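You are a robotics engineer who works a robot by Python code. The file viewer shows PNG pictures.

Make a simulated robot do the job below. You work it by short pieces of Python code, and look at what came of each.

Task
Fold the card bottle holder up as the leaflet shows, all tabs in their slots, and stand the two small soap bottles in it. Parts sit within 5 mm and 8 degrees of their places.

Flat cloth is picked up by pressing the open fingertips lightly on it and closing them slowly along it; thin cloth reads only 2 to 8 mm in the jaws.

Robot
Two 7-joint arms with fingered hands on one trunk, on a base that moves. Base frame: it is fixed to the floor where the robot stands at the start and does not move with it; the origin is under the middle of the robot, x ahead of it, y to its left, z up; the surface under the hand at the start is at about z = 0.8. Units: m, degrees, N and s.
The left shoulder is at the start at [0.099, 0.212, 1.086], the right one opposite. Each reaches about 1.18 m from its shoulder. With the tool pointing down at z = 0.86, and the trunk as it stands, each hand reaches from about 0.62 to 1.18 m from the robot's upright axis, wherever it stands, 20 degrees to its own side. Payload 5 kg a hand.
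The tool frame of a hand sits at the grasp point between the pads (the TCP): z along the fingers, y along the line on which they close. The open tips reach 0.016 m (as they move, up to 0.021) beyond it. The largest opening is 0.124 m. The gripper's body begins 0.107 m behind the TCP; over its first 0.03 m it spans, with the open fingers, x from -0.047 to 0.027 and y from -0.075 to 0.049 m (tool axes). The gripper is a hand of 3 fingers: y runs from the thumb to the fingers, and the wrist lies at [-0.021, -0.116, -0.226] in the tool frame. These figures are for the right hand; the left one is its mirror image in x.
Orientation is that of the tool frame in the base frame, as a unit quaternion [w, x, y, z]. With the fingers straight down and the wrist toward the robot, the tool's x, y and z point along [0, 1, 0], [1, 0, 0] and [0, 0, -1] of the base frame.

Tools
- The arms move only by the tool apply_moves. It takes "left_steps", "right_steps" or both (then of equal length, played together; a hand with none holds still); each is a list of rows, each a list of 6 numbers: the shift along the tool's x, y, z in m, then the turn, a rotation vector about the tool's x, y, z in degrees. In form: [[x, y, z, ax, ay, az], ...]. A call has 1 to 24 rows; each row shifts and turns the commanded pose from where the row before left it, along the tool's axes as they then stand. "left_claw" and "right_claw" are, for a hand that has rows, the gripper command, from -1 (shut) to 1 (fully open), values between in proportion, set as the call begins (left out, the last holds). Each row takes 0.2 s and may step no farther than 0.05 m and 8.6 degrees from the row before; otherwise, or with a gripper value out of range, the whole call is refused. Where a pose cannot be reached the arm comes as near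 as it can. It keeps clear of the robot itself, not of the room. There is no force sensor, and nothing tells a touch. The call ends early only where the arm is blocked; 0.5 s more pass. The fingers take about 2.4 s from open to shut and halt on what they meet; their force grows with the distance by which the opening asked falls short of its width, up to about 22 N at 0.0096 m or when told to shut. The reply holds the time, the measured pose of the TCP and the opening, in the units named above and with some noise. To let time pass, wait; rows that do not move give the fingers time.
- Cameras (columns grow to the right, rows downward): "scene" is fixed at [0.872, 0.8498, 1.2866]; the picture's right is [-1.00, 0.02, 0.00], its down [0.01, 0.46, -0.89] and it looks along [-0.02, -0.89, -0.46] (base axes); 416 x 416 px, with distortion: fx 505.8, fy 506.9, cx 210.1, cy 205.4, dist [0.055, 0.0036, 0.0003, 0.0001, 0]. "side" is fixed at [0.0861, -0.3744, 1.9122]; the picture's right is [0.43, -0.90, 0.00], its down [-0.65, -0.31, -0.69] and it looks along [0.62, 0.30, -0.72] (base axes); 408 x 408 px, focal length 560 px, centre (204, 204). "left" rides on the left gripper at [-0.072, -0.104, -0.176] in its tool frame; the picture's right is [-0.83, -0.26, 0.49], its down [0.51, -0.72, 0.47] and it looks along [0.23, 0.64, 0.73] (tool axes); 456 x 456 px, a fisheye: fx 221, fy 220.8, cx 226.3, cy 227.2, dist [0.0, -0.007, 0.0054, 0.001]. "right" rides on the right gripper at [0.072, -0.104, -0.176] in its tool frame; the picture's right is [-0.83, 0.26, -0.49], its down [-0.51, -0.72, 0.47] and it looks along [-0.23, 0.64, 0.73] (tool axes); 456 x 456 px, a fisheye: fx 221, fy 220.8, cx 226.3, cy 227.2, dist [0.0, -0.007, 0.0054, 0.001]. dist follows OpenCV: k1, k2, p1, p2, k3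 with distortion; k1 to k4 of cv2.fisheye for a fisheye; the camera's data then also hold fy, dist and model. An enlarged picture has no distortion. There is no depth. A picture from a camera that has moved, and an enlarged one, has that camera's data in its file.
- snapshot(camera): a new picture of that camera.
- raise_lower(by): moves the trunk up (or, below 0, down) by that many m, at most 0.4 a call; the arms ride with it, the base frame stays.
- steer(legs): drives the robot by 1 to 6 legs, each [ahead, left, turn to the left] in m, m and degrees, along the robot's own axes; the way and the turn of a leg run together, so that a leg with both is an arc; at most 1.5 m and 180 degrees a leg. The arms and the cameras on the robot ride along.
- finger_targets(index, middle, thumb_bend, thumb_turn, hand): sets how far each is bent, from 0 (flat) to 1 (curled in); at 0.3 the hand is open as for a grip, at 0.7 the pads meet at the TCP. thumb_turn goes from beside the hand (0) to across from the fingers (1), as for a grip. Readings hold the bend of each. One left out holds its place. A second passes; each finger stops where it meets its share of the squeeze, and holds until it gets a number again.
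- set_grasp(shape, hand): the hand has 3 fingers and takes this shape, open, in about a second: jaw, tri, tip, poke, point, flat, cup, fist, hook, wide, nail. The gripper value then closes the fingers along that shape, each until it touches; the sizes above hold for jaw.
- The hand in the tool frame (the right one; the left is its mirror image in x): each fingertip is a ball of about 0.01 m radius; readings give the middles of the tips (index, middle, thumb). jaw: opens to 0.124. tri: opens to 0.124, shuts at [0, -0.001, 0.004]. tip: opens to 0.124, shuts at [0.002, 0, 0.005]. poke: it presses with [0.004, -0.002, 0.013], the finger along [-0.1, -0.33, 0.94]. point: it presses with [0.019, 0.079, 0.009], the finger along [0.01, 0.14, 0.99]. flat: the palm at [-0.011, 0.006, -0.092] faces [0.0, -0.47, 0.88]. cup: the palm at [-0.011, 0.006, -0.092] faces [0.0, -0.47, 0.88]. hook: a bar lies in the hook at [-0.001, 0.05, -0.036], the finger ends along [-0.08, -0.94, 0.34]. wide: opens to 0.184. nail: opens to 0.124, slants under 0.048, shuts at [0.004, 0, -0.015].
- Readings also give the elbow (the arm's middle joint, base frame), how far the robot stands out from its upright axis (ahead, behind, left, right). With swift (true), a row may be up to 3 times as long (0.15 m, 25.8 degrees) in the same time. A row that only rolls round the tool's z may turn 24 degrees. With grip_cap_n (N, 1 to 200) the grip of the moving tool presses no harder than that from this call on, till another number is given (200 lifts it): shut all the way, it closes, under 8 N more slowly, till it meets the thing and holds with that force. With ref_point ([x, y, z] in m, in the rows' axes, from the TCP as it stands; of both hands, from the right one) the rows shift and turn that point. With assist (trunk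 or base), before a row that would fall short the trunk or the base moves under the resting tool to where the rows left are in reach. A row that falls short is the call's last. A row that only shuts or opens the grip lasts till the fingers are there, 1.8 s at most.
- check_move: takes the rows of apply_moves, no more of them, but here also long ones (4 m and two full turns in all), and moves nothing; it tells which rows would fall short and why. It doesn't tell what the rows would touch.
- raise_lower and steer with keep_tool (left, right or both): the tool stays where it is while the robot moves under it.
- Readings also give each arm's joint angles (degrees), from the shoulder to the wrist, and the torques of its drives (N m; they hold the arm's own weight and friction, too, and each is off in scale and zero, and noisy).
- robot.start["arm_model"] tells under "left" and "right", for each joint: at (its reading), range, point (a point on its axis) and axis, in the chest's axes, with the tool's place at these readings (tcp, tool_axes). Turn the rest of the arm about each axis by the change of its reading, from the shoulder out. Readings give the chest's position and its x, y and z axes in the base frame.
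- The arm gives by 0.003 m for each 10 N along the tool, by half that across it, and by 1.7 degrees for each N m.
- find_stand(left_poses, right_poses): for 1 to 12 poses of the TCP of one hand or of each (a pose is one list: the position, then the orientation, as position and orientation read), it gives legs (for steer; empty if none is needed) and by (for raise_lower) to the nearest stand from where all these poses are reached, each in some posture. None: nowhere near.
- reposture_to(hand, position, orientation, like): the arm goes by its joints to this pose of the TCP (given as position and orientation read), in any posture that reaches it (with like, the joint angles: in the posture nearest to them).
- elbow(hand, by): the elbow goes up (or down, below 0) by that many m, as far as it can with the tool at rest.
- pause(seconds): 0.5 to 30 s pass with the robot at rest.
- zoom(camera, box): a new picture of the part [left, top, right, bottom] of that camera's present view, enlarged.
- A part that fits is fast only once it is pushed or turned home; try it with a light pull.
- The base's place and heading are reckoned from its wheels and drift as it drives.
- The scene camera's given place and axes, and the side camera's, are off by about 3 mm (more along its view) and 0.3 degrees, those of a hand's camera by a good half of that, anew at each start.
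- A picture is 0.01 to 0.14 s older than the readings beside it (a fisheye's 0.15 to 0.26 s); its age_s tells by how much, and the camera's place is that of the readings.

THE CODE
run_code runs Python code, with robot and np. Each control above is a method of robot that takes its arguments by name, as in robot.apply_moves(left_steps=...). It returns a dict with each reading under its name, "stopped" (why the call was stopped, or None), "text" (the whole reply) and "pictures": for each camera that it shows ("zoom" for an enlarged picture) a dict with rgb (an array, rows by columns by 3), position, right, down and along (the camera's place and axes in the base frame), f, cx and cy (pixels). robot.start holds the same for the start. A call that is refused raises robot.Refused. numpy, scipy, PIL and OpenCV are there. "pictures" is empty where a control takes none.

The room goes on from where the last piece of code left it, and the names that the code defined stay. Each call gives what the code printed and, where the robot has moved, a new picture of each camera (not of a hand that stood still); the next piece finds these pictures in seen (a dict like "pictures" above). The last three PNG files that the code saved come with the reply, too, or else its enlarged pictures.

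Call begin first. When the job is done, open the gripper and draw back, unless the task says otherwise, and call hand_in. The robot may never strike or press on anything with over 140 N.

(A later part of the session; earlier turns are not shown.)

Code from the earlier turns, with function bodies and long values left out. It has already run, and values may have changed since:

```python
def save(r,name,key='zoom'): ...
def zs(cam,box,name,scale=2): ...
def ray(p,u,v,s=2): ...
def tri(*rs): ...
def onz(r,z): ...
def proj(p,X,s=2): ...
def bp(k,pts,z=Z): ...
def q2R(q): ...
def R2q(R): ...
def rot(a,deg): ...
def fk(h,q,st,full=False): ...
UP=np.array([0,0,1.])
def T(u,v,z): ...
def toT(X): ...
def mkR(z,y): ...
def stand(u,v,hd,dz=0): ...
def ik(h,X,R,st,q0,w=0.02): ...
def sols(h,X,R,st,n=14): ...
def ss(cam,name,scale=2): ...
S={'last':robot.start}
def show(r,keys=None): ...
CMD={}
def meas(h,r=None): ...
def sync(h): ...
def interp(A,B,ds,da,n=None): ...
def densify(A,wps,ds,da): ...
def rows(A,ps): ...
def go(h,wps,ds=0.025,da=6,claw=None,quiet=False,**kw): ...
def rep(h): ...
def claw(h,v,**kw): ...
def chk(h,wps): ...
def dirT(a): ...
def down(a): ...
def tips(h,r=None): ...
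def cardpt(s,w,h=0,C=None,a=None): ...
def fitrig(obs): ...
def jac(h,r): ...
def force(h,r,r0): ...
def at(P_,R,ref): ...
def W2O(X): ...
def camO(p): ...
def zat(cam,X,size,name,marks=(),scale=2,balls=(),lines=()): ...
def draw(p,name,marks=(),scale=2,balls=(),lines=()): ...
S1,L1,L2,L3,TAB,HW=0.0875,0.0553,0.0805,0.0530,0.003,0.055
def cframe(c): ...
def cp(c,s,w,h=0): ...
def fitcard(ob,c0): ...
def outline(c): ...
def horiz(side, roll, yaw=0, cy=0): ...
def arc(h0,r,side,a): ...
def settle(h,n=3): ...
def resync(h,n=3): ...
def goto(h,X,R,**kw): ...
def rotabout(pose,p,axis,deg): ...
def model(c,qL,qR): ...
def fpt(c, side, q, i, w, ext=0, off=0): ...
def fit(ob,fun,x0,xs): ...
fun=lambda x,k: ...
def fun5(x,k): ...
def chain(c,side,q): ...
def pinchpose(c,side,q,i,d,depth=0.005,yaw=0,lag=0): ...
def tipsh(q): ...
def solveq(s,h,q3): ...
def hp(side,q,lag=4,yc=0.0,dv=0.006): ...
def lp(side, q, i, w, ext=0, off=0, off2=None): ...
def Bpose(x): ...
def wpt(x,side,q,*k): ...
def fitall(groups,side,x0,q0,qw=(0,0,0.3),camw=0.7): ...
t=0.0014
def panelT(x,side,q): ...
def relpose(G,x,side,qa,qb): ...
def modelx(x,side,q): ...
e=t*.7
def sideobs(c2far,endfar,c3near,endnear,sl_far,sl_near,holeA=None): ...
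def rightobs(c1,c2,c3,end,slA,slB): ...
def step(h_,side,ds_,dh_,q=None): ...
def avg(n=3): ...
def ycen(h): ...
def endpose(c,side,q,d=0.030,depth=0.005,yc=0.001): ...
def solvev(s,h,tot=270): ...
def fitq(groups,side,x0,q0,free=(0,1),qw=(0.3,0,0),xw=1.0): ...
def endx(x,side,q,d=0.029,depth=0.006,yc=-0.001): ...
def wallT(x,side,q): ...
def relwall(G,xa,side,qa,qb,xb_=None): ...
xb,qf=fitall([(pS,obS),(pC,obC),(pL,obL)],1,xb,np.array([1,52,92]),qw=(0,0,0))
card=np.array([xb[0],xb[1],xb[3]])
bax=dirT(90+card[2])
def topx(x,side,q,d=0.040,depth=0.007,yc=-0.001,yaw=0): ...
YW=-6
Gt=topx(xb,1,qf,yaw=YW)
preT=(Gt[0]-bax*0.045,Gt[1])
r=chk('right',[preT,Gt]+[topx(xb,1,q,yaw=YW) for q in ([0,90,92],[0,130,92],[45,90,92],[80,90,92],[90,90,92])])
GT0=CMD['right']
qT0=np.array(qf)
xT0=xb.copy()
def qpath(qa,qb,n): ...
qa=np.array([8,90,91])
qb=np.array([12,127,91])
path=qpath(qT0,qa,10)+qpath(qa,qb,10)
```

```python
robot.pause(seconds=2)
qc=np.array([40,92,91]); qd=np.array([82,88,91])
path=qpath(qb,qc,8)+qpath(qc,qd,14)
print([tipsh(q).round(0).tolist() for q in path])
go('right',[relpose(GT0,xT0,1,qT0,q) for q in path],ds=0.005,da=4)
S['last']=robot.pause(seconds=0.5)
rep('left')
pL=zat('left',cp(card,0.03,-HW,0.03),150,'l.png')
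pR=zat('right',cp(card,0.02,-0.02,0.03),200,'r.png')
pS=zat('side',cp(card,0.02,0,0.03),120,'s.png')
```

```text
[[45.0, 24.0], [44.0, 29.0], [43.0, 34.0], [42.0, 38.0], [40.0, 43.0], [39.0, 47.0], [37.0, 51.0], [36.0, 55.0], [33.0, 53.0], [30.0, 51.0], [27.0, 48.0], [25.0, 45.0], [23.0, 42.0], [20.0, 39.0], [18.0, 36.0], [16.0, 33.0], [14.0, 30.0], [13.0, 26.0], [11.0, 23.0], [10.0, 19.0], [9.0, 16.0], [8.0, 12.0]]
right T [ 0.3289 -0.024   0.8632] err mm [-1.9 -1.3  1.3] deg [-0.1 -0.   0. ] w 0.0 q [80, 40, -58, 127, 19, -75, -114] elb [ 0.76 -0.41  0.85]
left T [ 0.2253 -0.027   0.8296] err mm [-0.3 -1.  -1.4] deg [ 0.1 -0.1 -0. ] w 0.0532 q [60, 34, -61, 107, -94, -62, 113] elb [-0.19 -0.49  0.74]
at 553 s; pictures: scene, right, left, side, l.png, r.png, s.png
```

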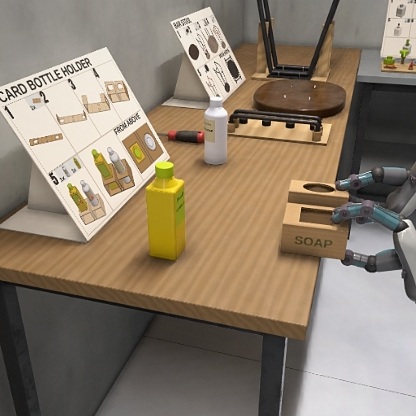

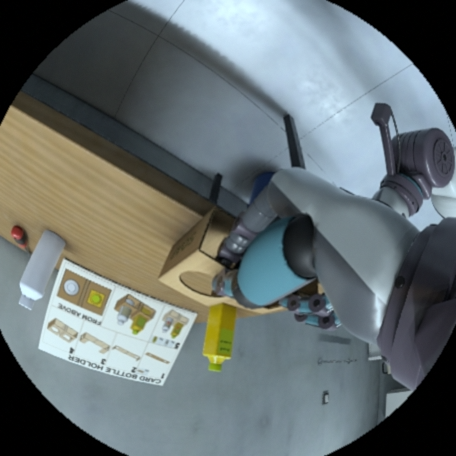

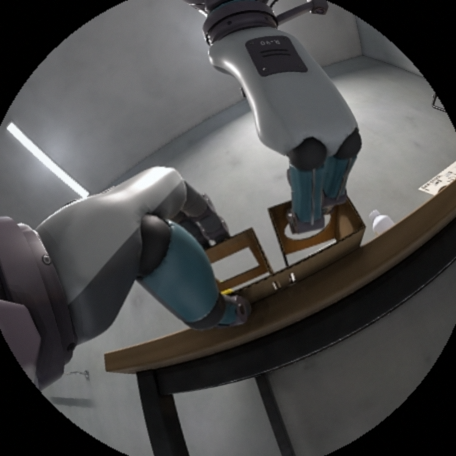

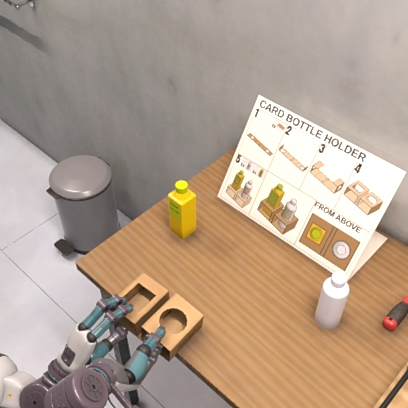

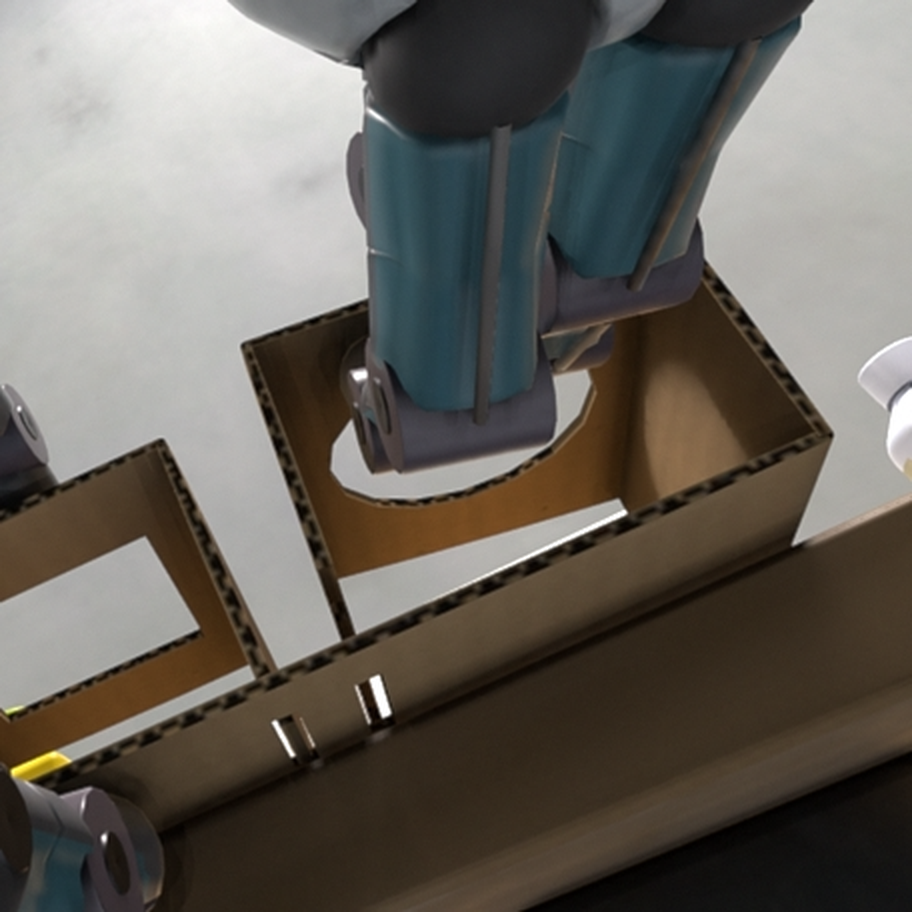

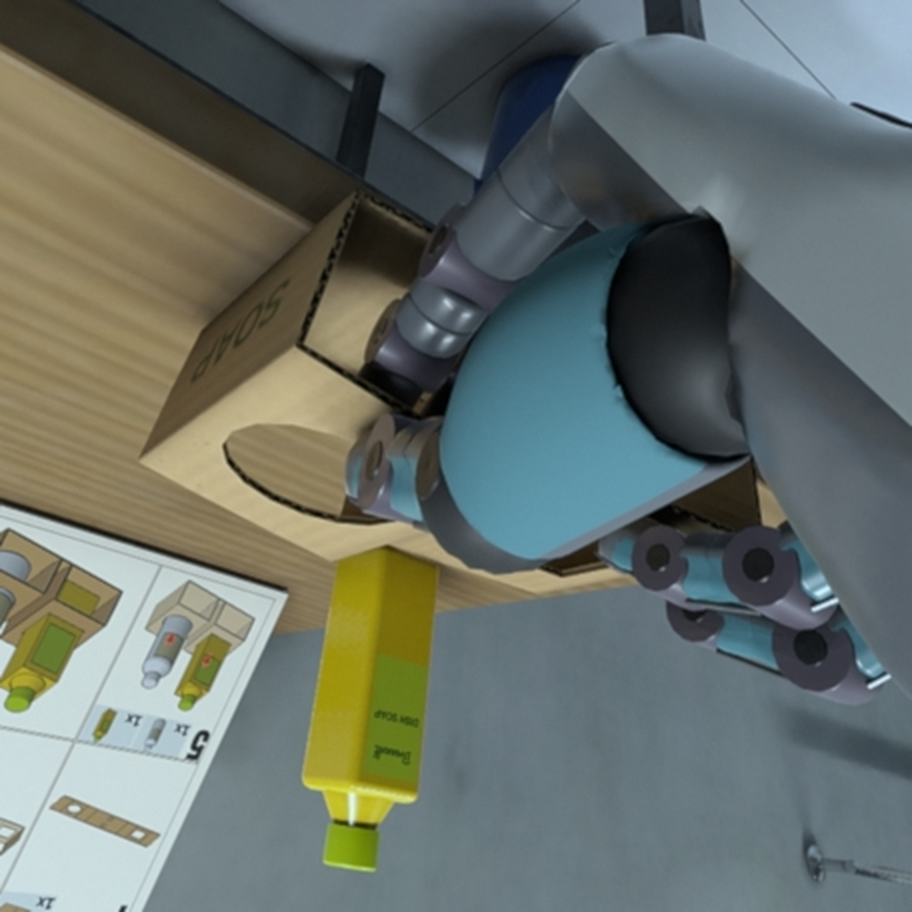

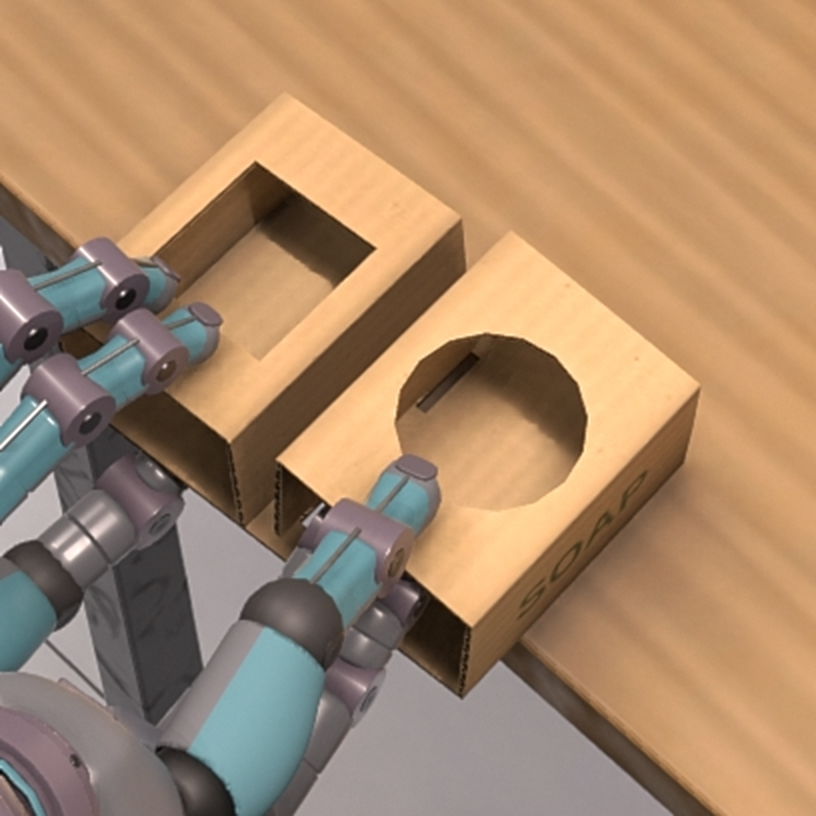

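```python
obL=[((833,435),(0,-HW,0,e,e)),((241,343),(2,-HW,0,e,e)),((318,573),(3,-HW,0,t)),((620,499),(1,HW,0,-e,-e)),((354,684),(-1,-0.0418,0.0058,t)),((381,675),(-1,-0.0418,0.0102,t))]
obS=[((463,698),(0,-HW,0,e,e)),((685,464),(0,HW,0,e,e)),((472,626),(1,-HW,0,e,e)),((701,386),(1,HW,0,e,e)),((276,461),(2,-HW,0,e,e)),((511,231),(2,HW,0,e,e)),((278,533),(3,-HW,0,t)),((479,357),(-1,0.0418,0.0102,-t)),((424,411),(-1,0.0142,0.0102,-t))]
obR=[((359,191),(0,-HW,0,e,e)),((202,330),(0,HW,0,e,e)),((297,346),(1,-HW,0,e,e)),((139,460),(1,HW,0,e,e))]
xb,qf=fitall([(pS,obS),(pR,obR),(pL,obL)],1,xb,qd,qw=(0,0,0))
print(sum(qf))
pL2=zat('left',cp(card,0.008,-HW,0.012),76,'l.png',lines=modelx(xb,1,qf))
```

```text
base [0.2696 0.0214 0.8025] [ 4.   0.7 -0.2] q [81.  90.4 91.2] tip [10.   9.5] camoff [-0.2  1.6  0.5 -0.1 -0.9  0.3  0.3 -0.7 -0.8]
res [0.6 0.6 0.4 0.3 0.7 0.5 0.8 0.3 0.5 0.6 0.6 0.4 0.7 0.4 0.7 0.6 0.6 0.1 0.5]
262.67792372742036
at 553 s; pictures: l.png
```

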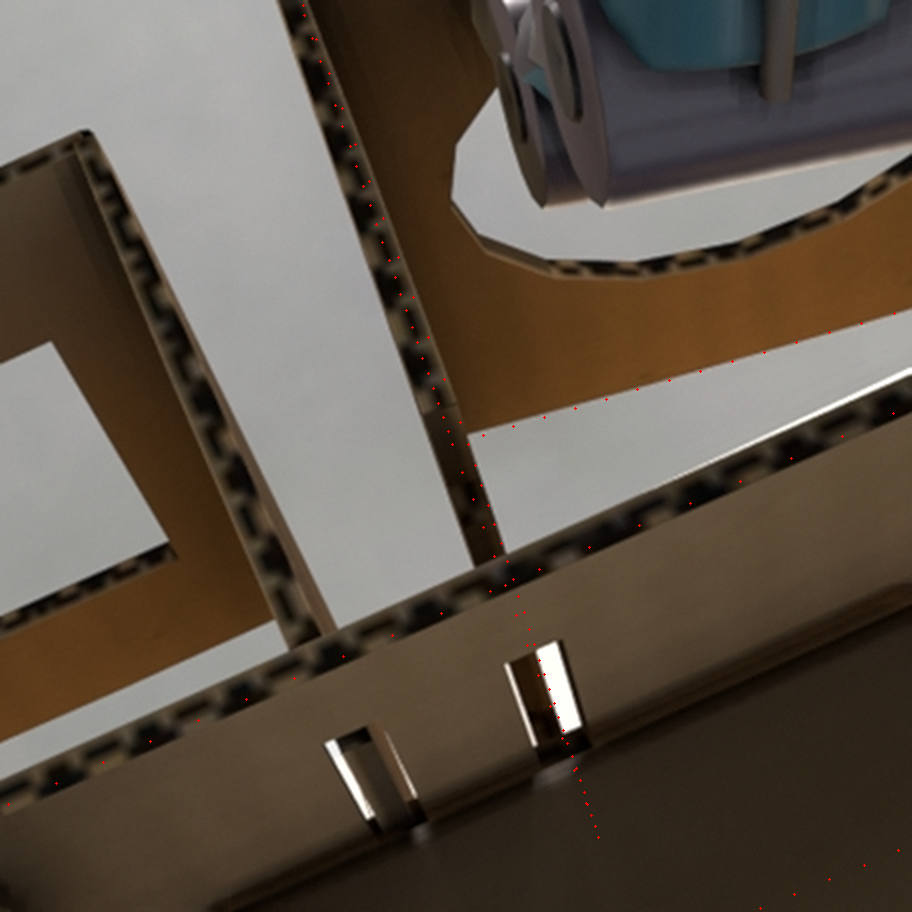

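```python
qn=step('right',1,-1.7,-7); print(qn,sum(qn))
S['last']=robot.pause(seconds=0.5)
rep('left')
pL=zat('left',cp(card,0.03,-HW,0.03),150,'l.png')
pR=zat('right',cp(card,0.02,-0.02,0.03),200,'r.png')
pS=zat('side',cp(card,0.02,0,0.03),120,'s.png')
```

```text
right T [ 0.3248 -0.0237  0.8586] err mm [ 0.2 -0.6 -0.4] deg [-0.  -0.1  0.1] w 0.0 q [82, 38, -60, 126, 17, -79, -116] elb [ 0.75 -0.4   0.85]
[87.271  89.378  91.1992] 267.84825268187353
left T [ 0.2253 -0.0271  0.8296] err mm [-0.3 -1.1 -1.4] deg [ 0.  -0.1 -0.1] w 0.052 q [60, 34, -61, 107, -94, -62, 113] elb [-0.18 -0.49  0.74]
at 556 s; pictures: scene, right, left, side, l.png, r.png, s.png
```

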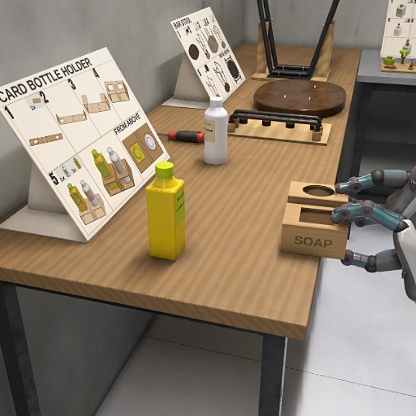

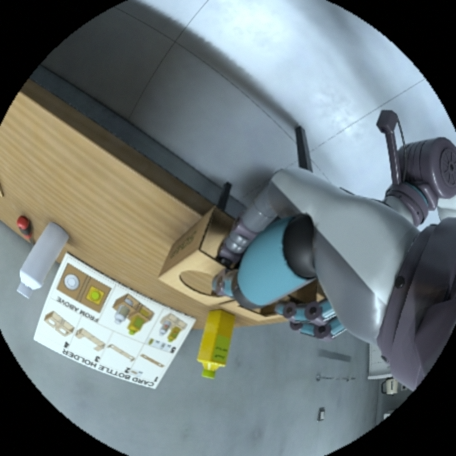

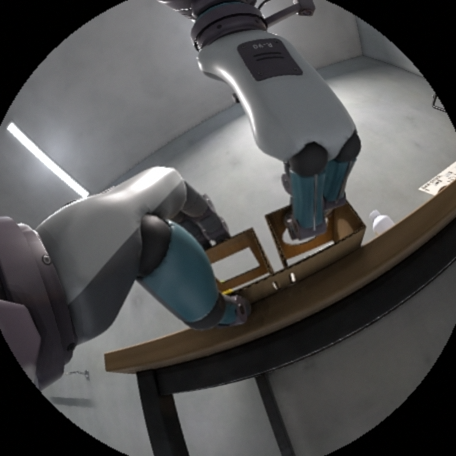

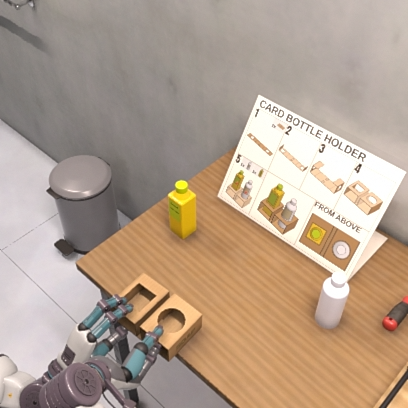

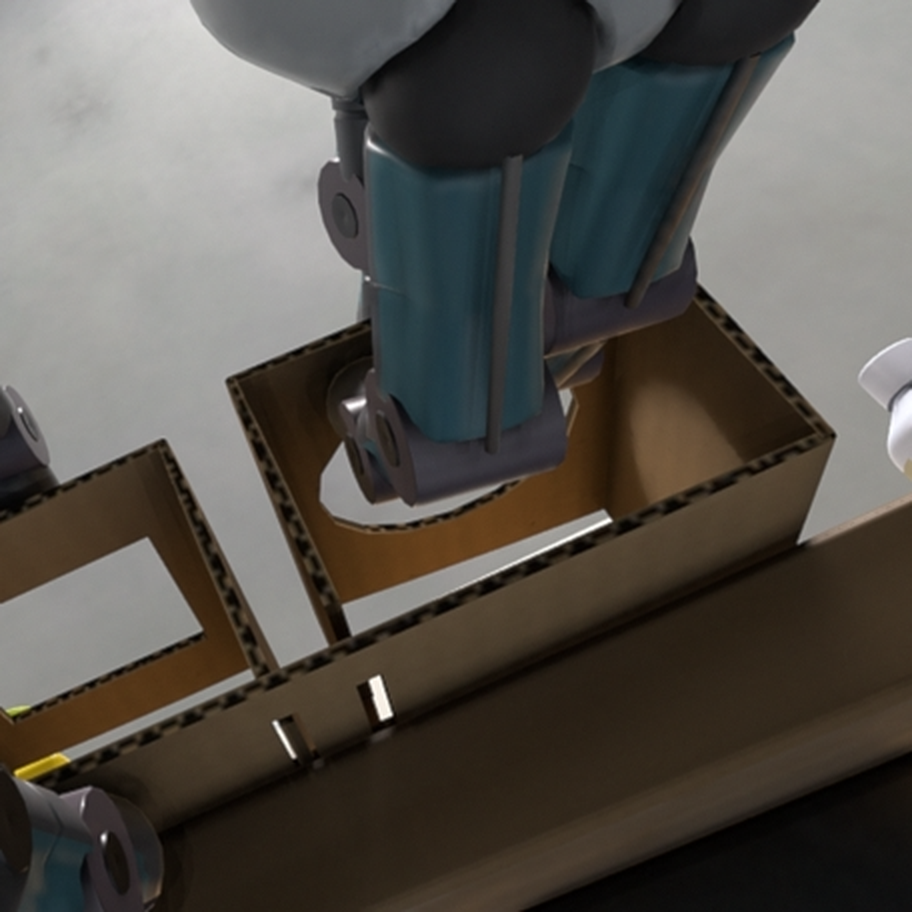

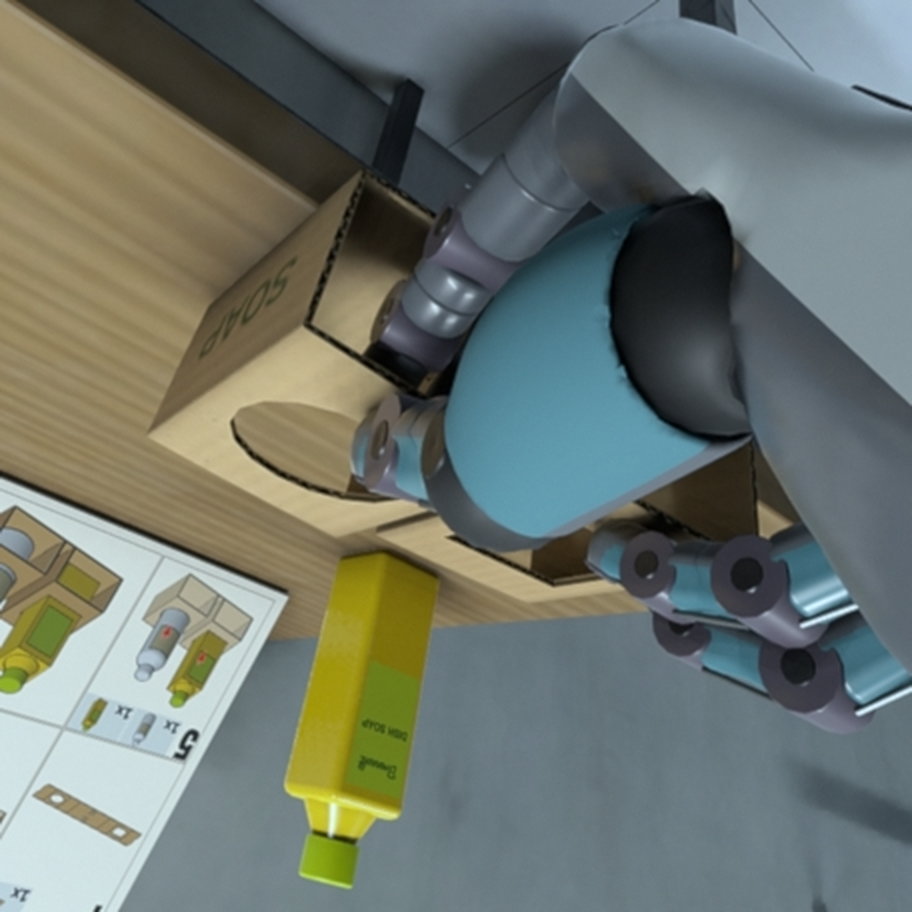

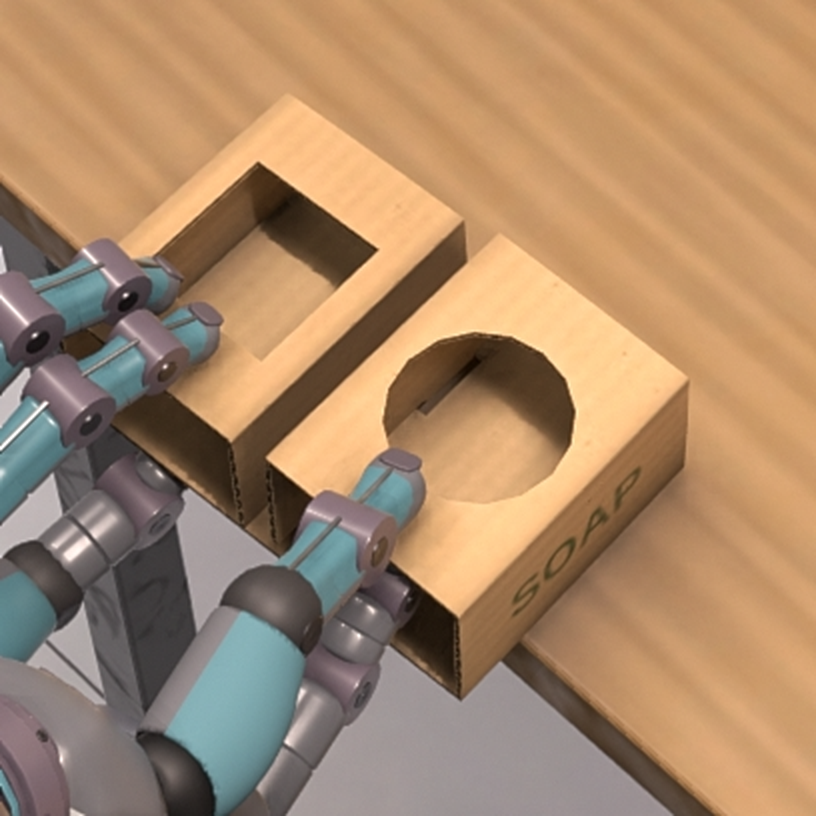

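```python
obL=[((836,436),(0,-HW,0,e,e)),((226,380),(2,-HW,0,e,e)),((326,615),(3,-HW,0,t)),((606,509),(1,HW,0,-e,-e)),((356,685),(-1,-0.0418,0.0058,t)),((382,675),(-1,-0.0418,0.0102,t))]
obS=[((462,700),(0,-HW,0,e,e)),((686,466),(0,HW,0,e,e)),((460,619),(1,-HW,0,e,e)),((690,380),(1,HW,0,e,e)),((266,458),(2,-HW,0,e,e)),((500,233),(2,HW,0,e,e)),((272,540),(3,-HW,0,t)),((481,358),(-1,0.0418,0.0102,-t)),((425,413),(-1,0.0142,0.0102,-t))]
obR=[((363,168),(0,-HW,0,e,e)),((210,305),(0,HW,0,e,e)),((304,324),(1,-HW,0,e,e)),((149,434),(1,HW,0,e,e)),((336,538),(2,HW,0,e,e))]
xb,qf=fitall([(pS,obS),(pR,obR),(pL,obL)],1,xb,qd,qw=(0,0,0))
print(sum(qf))
pL2=zat('left',cp(card,0.008,-HW,0.012),76,'l.png')
```

```text
base [0.2699 0.0217 0.8028] [3.8 0.5 0.4] q [87.2 89.1 90.7] tip [7.5 3. ] camoff [ 0.1  1.7  0.6 -0.3 -1.2 -0.2  0.1 -0.4 -0.5]
res [0.5 0.6 0.3 0.5 0.2 0.5 0.3 0.2 0.4 0.2 0.1 0.3 1.1 0.8 1.  0.4 0.8 0.4 0.1 0.3]
266.96153722308844
at 556 s; pictures: l.png
```

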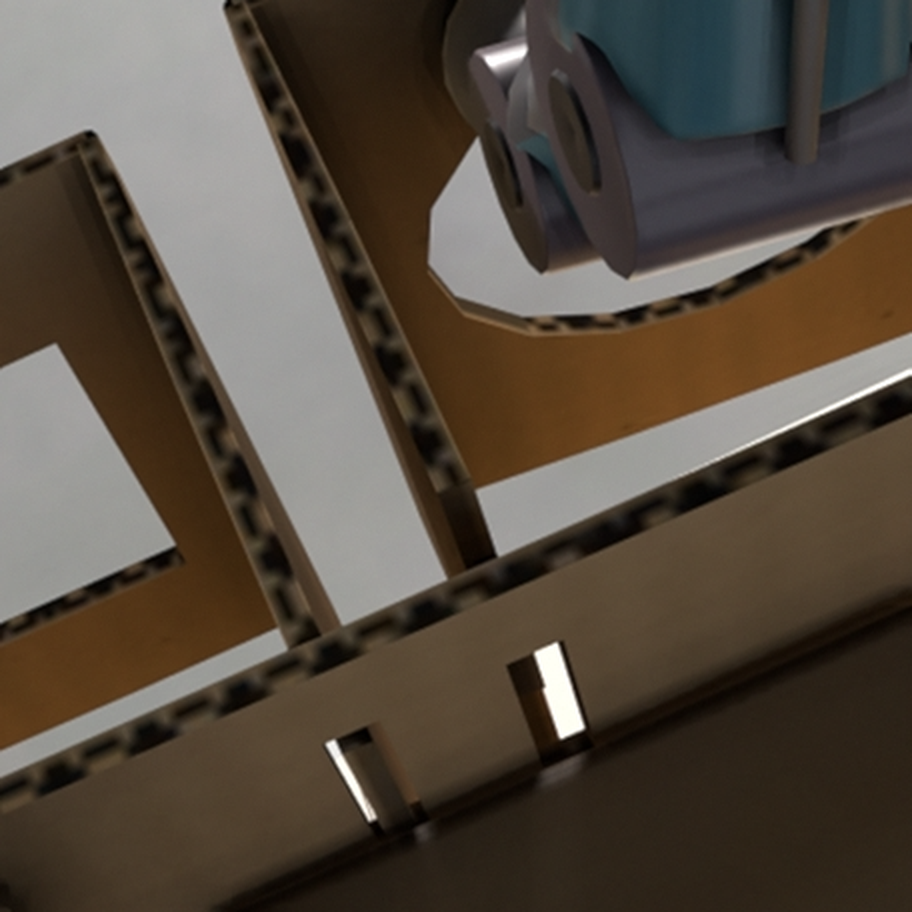

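```python
r0=avg(2)
qn=step('right',1,0.7,-3.3); print(qn,sum(qn))
S['last']=robot.pause(seconds=0.5)
pL=zat('left',cp(card,0.03,-HW,0.03),150,'l.png')
pS=zat('side',cp(card,0.02,0,0.03),120,'s.png')
pL2=zat('left',cp(card,0.008,-HW,0.012),76,'l2.png')
```

```text
right T [ 0.3228 -0.0225  0.8581] err mm [-0.2  0.6  0.6] deg [ 0.1 -0.1 -0. ] w 0.0 q [82, 38, -61, 126, 16, -81, -118] elb [ 0.75 -0.39  0.85]
[88.7048 89.9257 90.6745] 269.30506470608526
at 559 s; pictures: scene, left, side, l.png, s.png, l2.png
```

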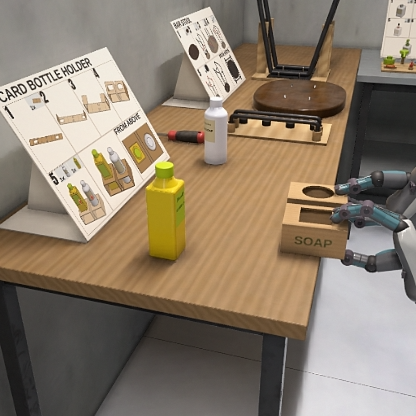

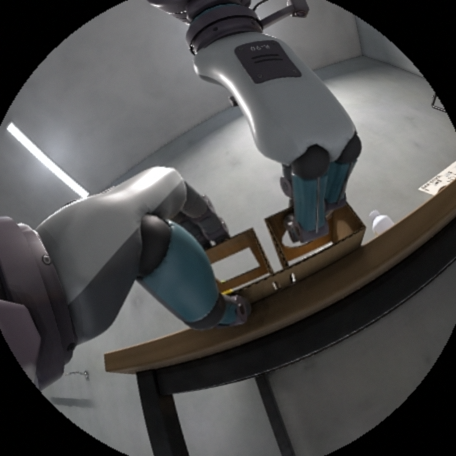

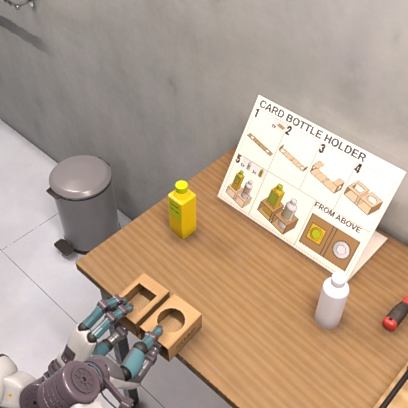

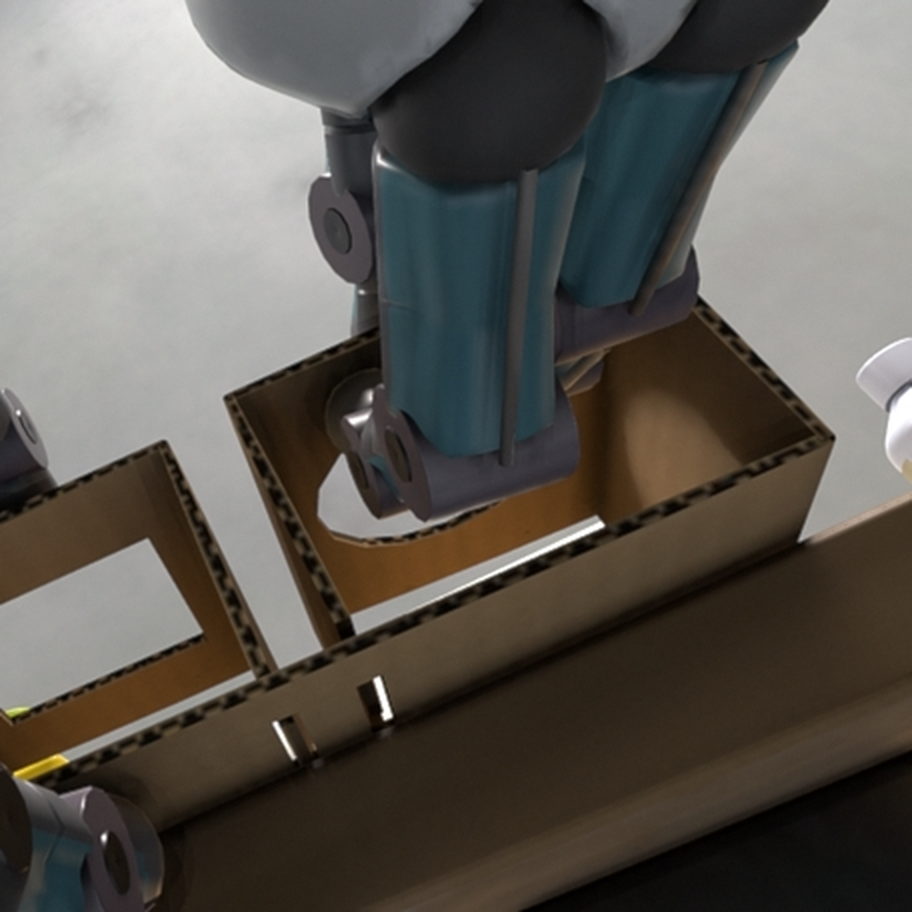

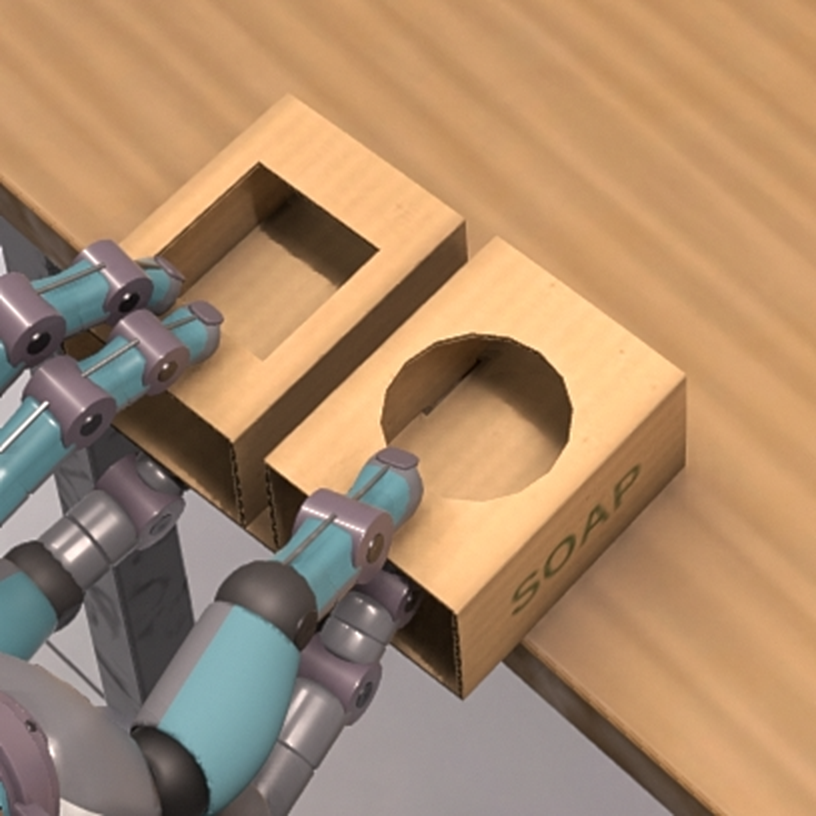

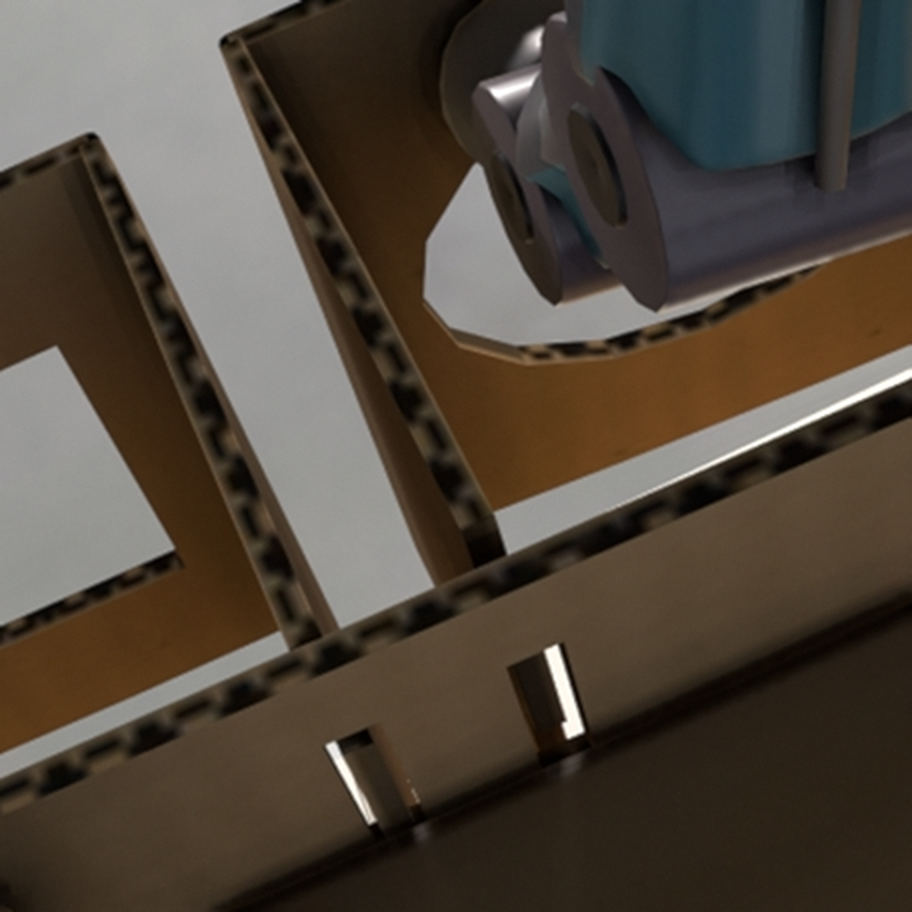

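```python
qf=qn
qn=step('right',1,0.0,-1.8); qf=qn; print(qn,sum(qn))
S['last']=robot.pause(seconds=0.5)
pL2=zat('left',cp(card,0.008,-HW,0.012),76,'l1.png')
qn=step('right',1,0.0,-1.6); qf=qn; print(qn,sum(qn))
r1=avg(2); print(force('right',r1,r0))
pL2=zat('left',cp(card,0.008,-HW,0.012),76,'l2.png')
pS=zat('side',cp(card,0.02,0,0.03),120,'s.png')
```

```text
right T [ 0.3215 -0.0245  0.8566] err mm [-0.3 -1.4 -0. ] deg [-0.1  0.   0. ] w 0.0 q [83, 37, -62, 126, 16, -82, -118] elb [ 0.75 -0.39  0.86]
[89.9931 89.9329 90.6745] 270.6004824893926
right T [ 0.32   -0.0236  0.8558] err mm [-0.7 -0.3 -0. ] deg [-0.  -0.1 -0.2] w 0.0 q [83, 37, -62, 126, 15, -83, -119] elb [ 0.74 -0.38  0.85]
[91.1734 89.9039 90.6745] 271.75182052990704
[ 3.6 -3.3  1.5]
at 562 s; pictures: scene, right, left, side, l1.png, l2.png, s.png
```

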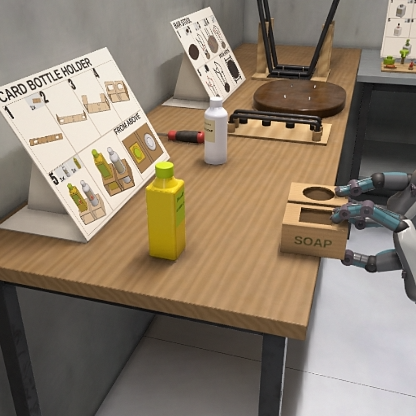

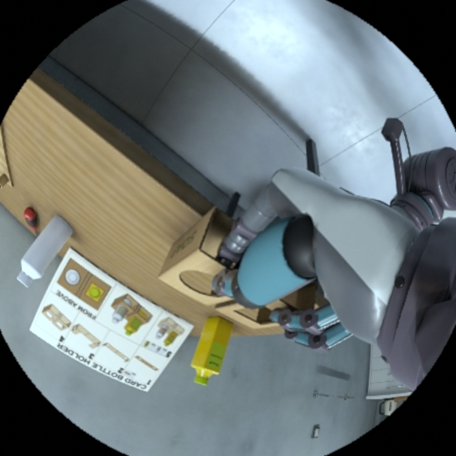

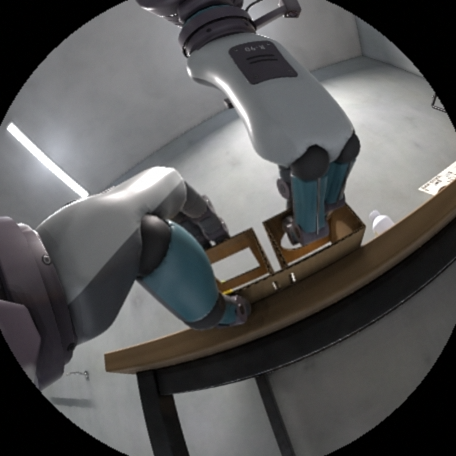

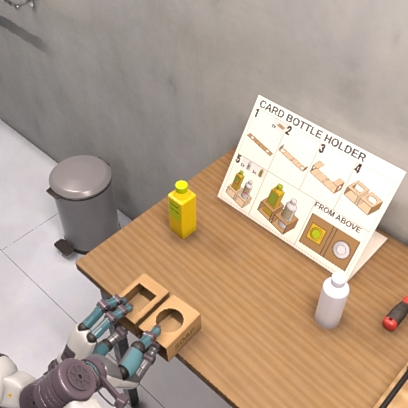

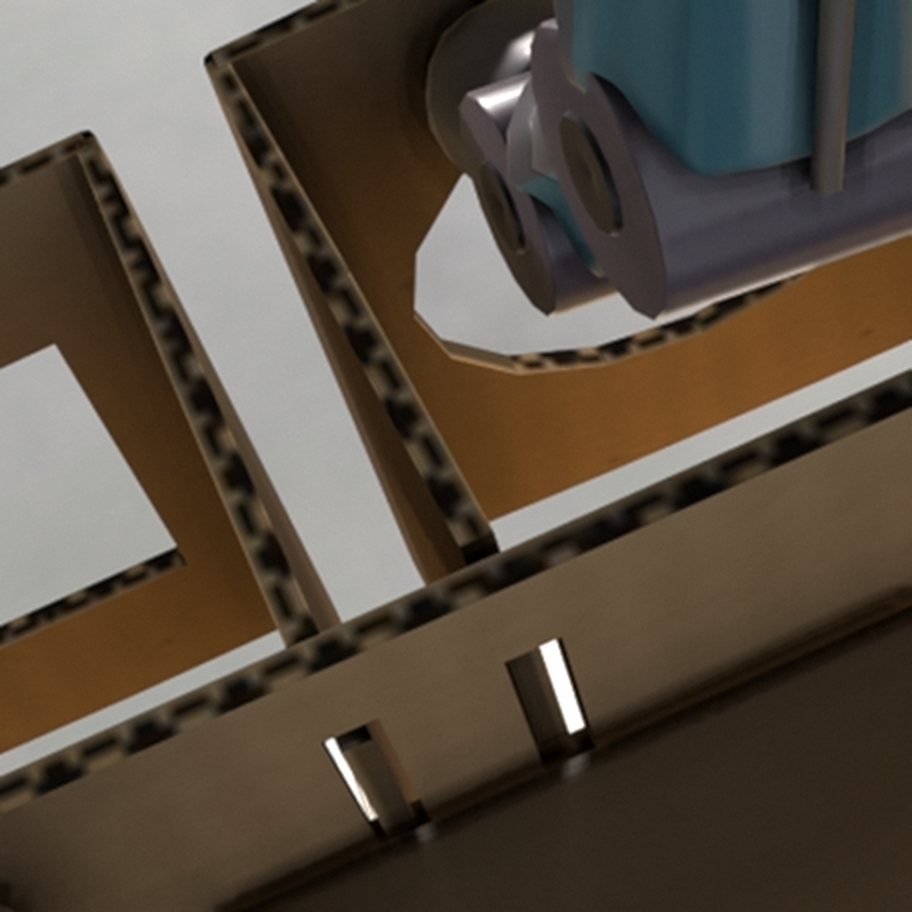

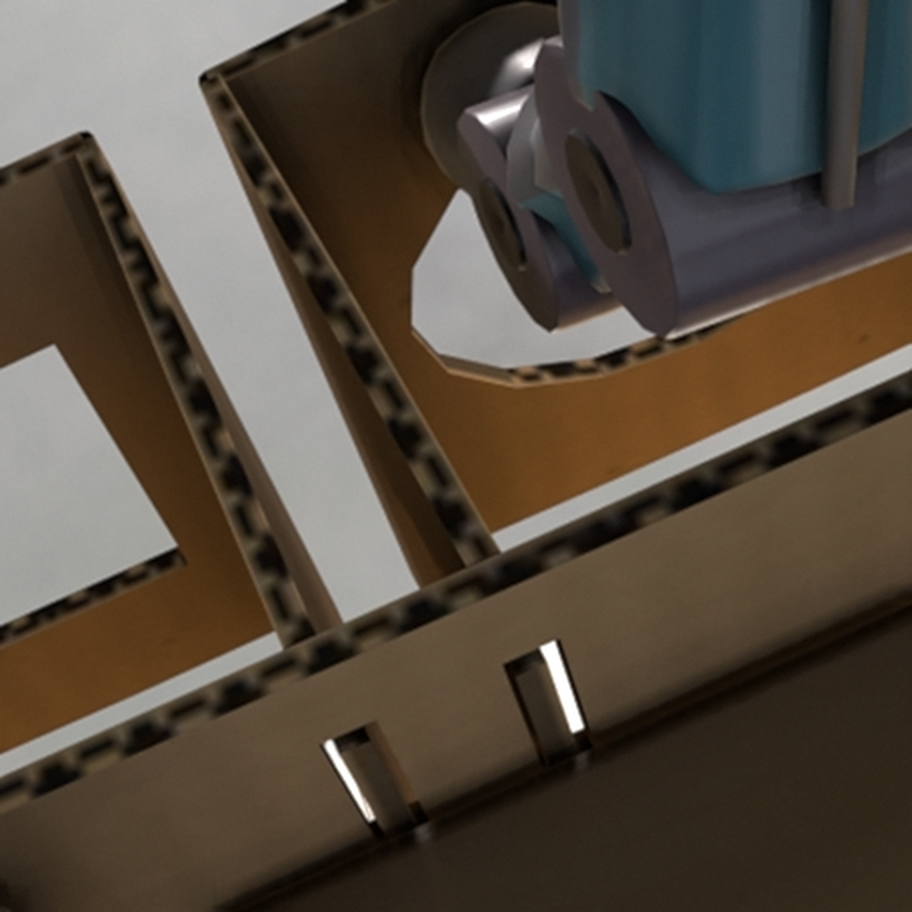

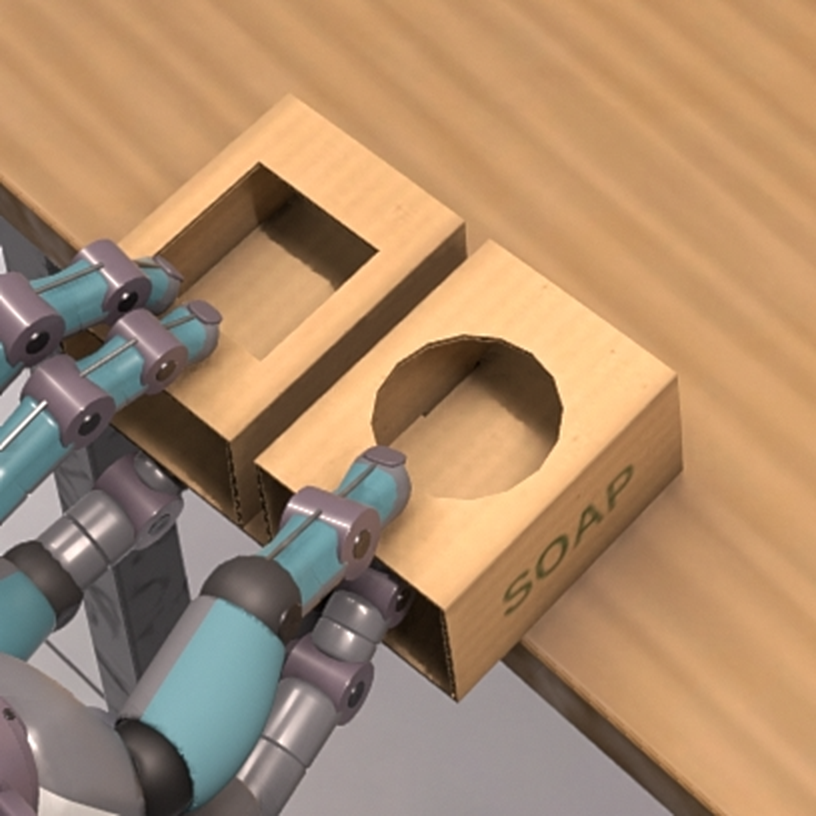

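```python
pL=zat('left',cp(card,0.03,-HW,0.03),150,'l.png')
pR=zat('right',cp(card,0.02,-0.02,0.03),200,'r.png')
```

```text
at 562 s; pictures: l.png, r.png
```

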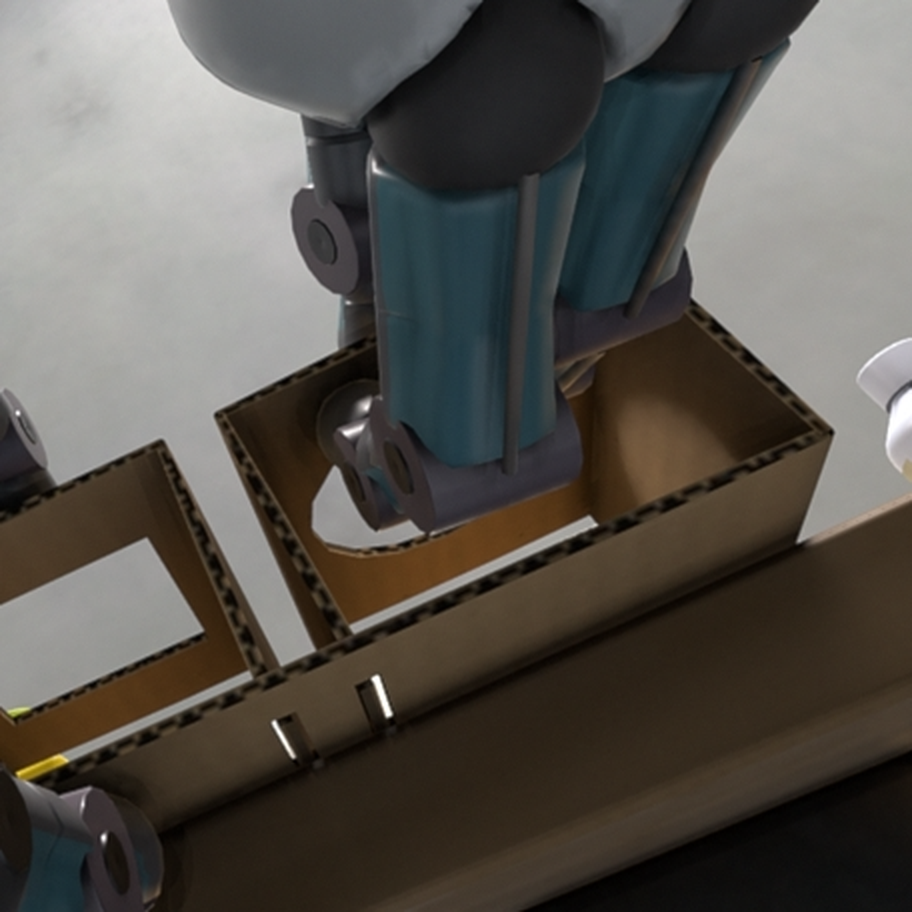

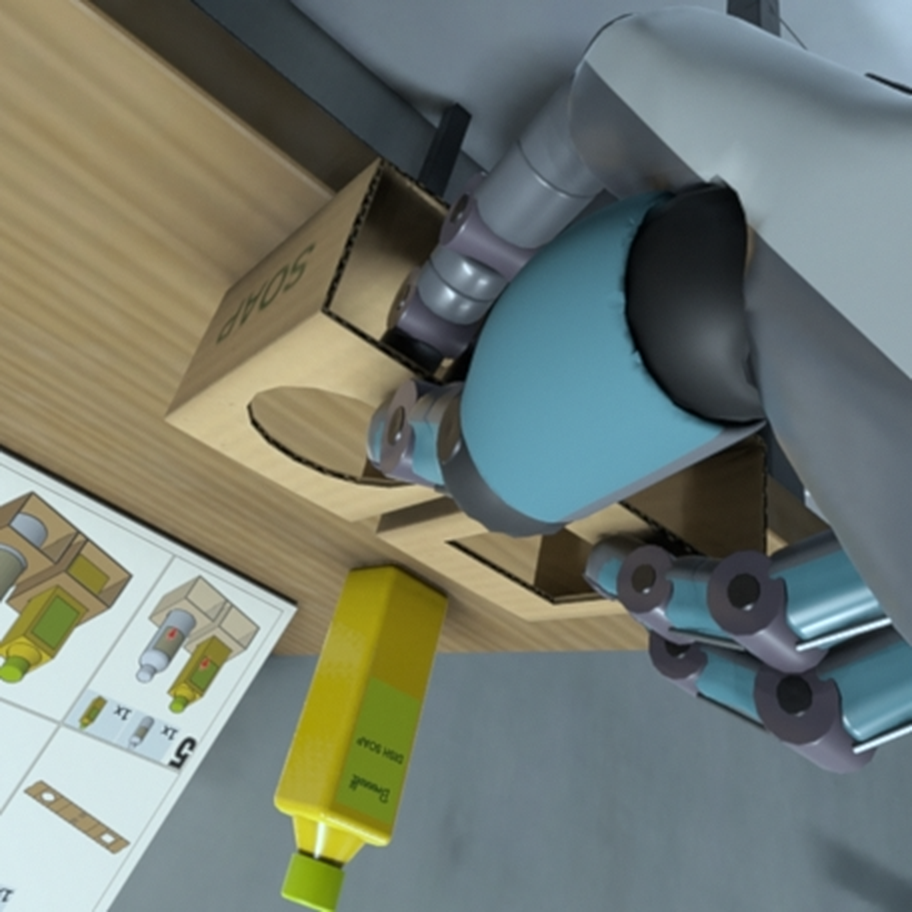

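```python
obL=[((834,432),(0,-HW,0,e,e)),((214,414),(2,-HW,0,e,e)),((335,640),(3,-HW,0,t)),((591,516),(1,HW,0,-e,-e)),((354,683),(-1,-0.0418,0.0058,t)),((381,673),(-1,-0.0418,0.0102,t))]
obS=[((458,703),(0,-HW,0,e,e)),((683,469),(0,HW,0,e,e)),((446,611),(1,-HW,0,e,e)),((678,375),(1,HW,0,e,e)),((255,461),(2,-HW,0,e,e)),((490,239),(2,HW,0,e,e)),((426,415),(-1,0.0142,0.0102,-t))]
obR=[((380,157),(0,-HW,0,e,e)),((225,293),(0,HW,0,e,e)),((322,310),(1,-HW,0,e,e)),((165,418),(1,HW,0,e,e)),((352,521),(2,HW,0,e,e))]
xb,qf=fitall([(pS,obS),(pR,obR),(pL,obL)],1,xb,np.array([90,90,90]),qw=(0,0,0))
print(sum(qf))
obS=[((291,93),(1,HW,0,e,e)),((465,222),(2,HW,0,e,e)),((230,443),(2,-HW,0,e,e)),((241,527),(3,-HW,0,t))]
obL2=[((161,439),(2,-HW,0,e,e)),((276,671),(3,-HW,0,t))]
q=fitq([(pS,obS),(pL,obL2)],-1,xb,np.array([90,90,90]),qw=(0,0,0),xw=3)
```

```text
base [0.2701 0.021  0.8019] [3.4 0.2 0.3] q [92.  88.9 90.4] tip [ 7.  -3.6] camoff [-0.1  1.6  0.5 -0.1 -1.1  0.6  0.2 -0.5 -1.1]
res [0.3 0.4 0.3 0.5 0.2 0.6 0.3 0.3 1.3 0.8 1.  0.3 0.6 0.1 0.5 0.6 0.2 0.4]
271.3864646961178
q [92.3 87.7 92. ] off [-0.  -0.1 -0.8] res [1.8 0.8 0.6 0.2 2.9 0.3]
at 562 s; pictures: none, as the robot has not moved
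```

```python
r0=avg(2)
bx=Bpose(xb)[1][:,1]; ax=Bpose(xb)[1][:,0]
for i in range(3):
    G=rotabout(CMD['right'],wpt(xb,1,qf,1,0),bx,-0.4)
    go('right',[(G[0]-UP*0.0008+ax*0.0003,G[1])],ds=0.0005,da=0.3,quiet=True)
    r1=avg(2); F=force('right',r1,r0); print(i,F,force('left',r1,r0),toT(np.array(r1['right_position'])).round(4))
    if np.linalg.norm(F)>9: break
rep('right')
pL2=zat('left',cp(card,0.008,-HW,0.012),76,'l2.png')
pC=zat('scene',cp(card,0.0,-0.02,0.025),110,'sc.png')
```

```text
0 [-2.  -0.5 -0.5] [ 1.9  1.9 -0.5] [ 0.319  -0.0235  0.8553]
1 [-0.8  0.7  1.8] [ 1.7  0.6 -1.4] [ 0.3193 -0.0236  0.855 ]
2 [-3.5  0.6  4.9] [ 1.8  0.4 -1.4] [ 0.3206 -0.0242  0.8561]
right T [ 0.3206 -0.0242  0.8561] err mm [-1.1 -1.   3.5] deg [ 0.1 -0.1 -0.1] w 0.0 q [84, 37, -63, 126, 15, -83, -119] elb [ 0.74 -0.38  0.85]
at 569 s; pictures: scene, right, left, side, l2.png, sc.png
```

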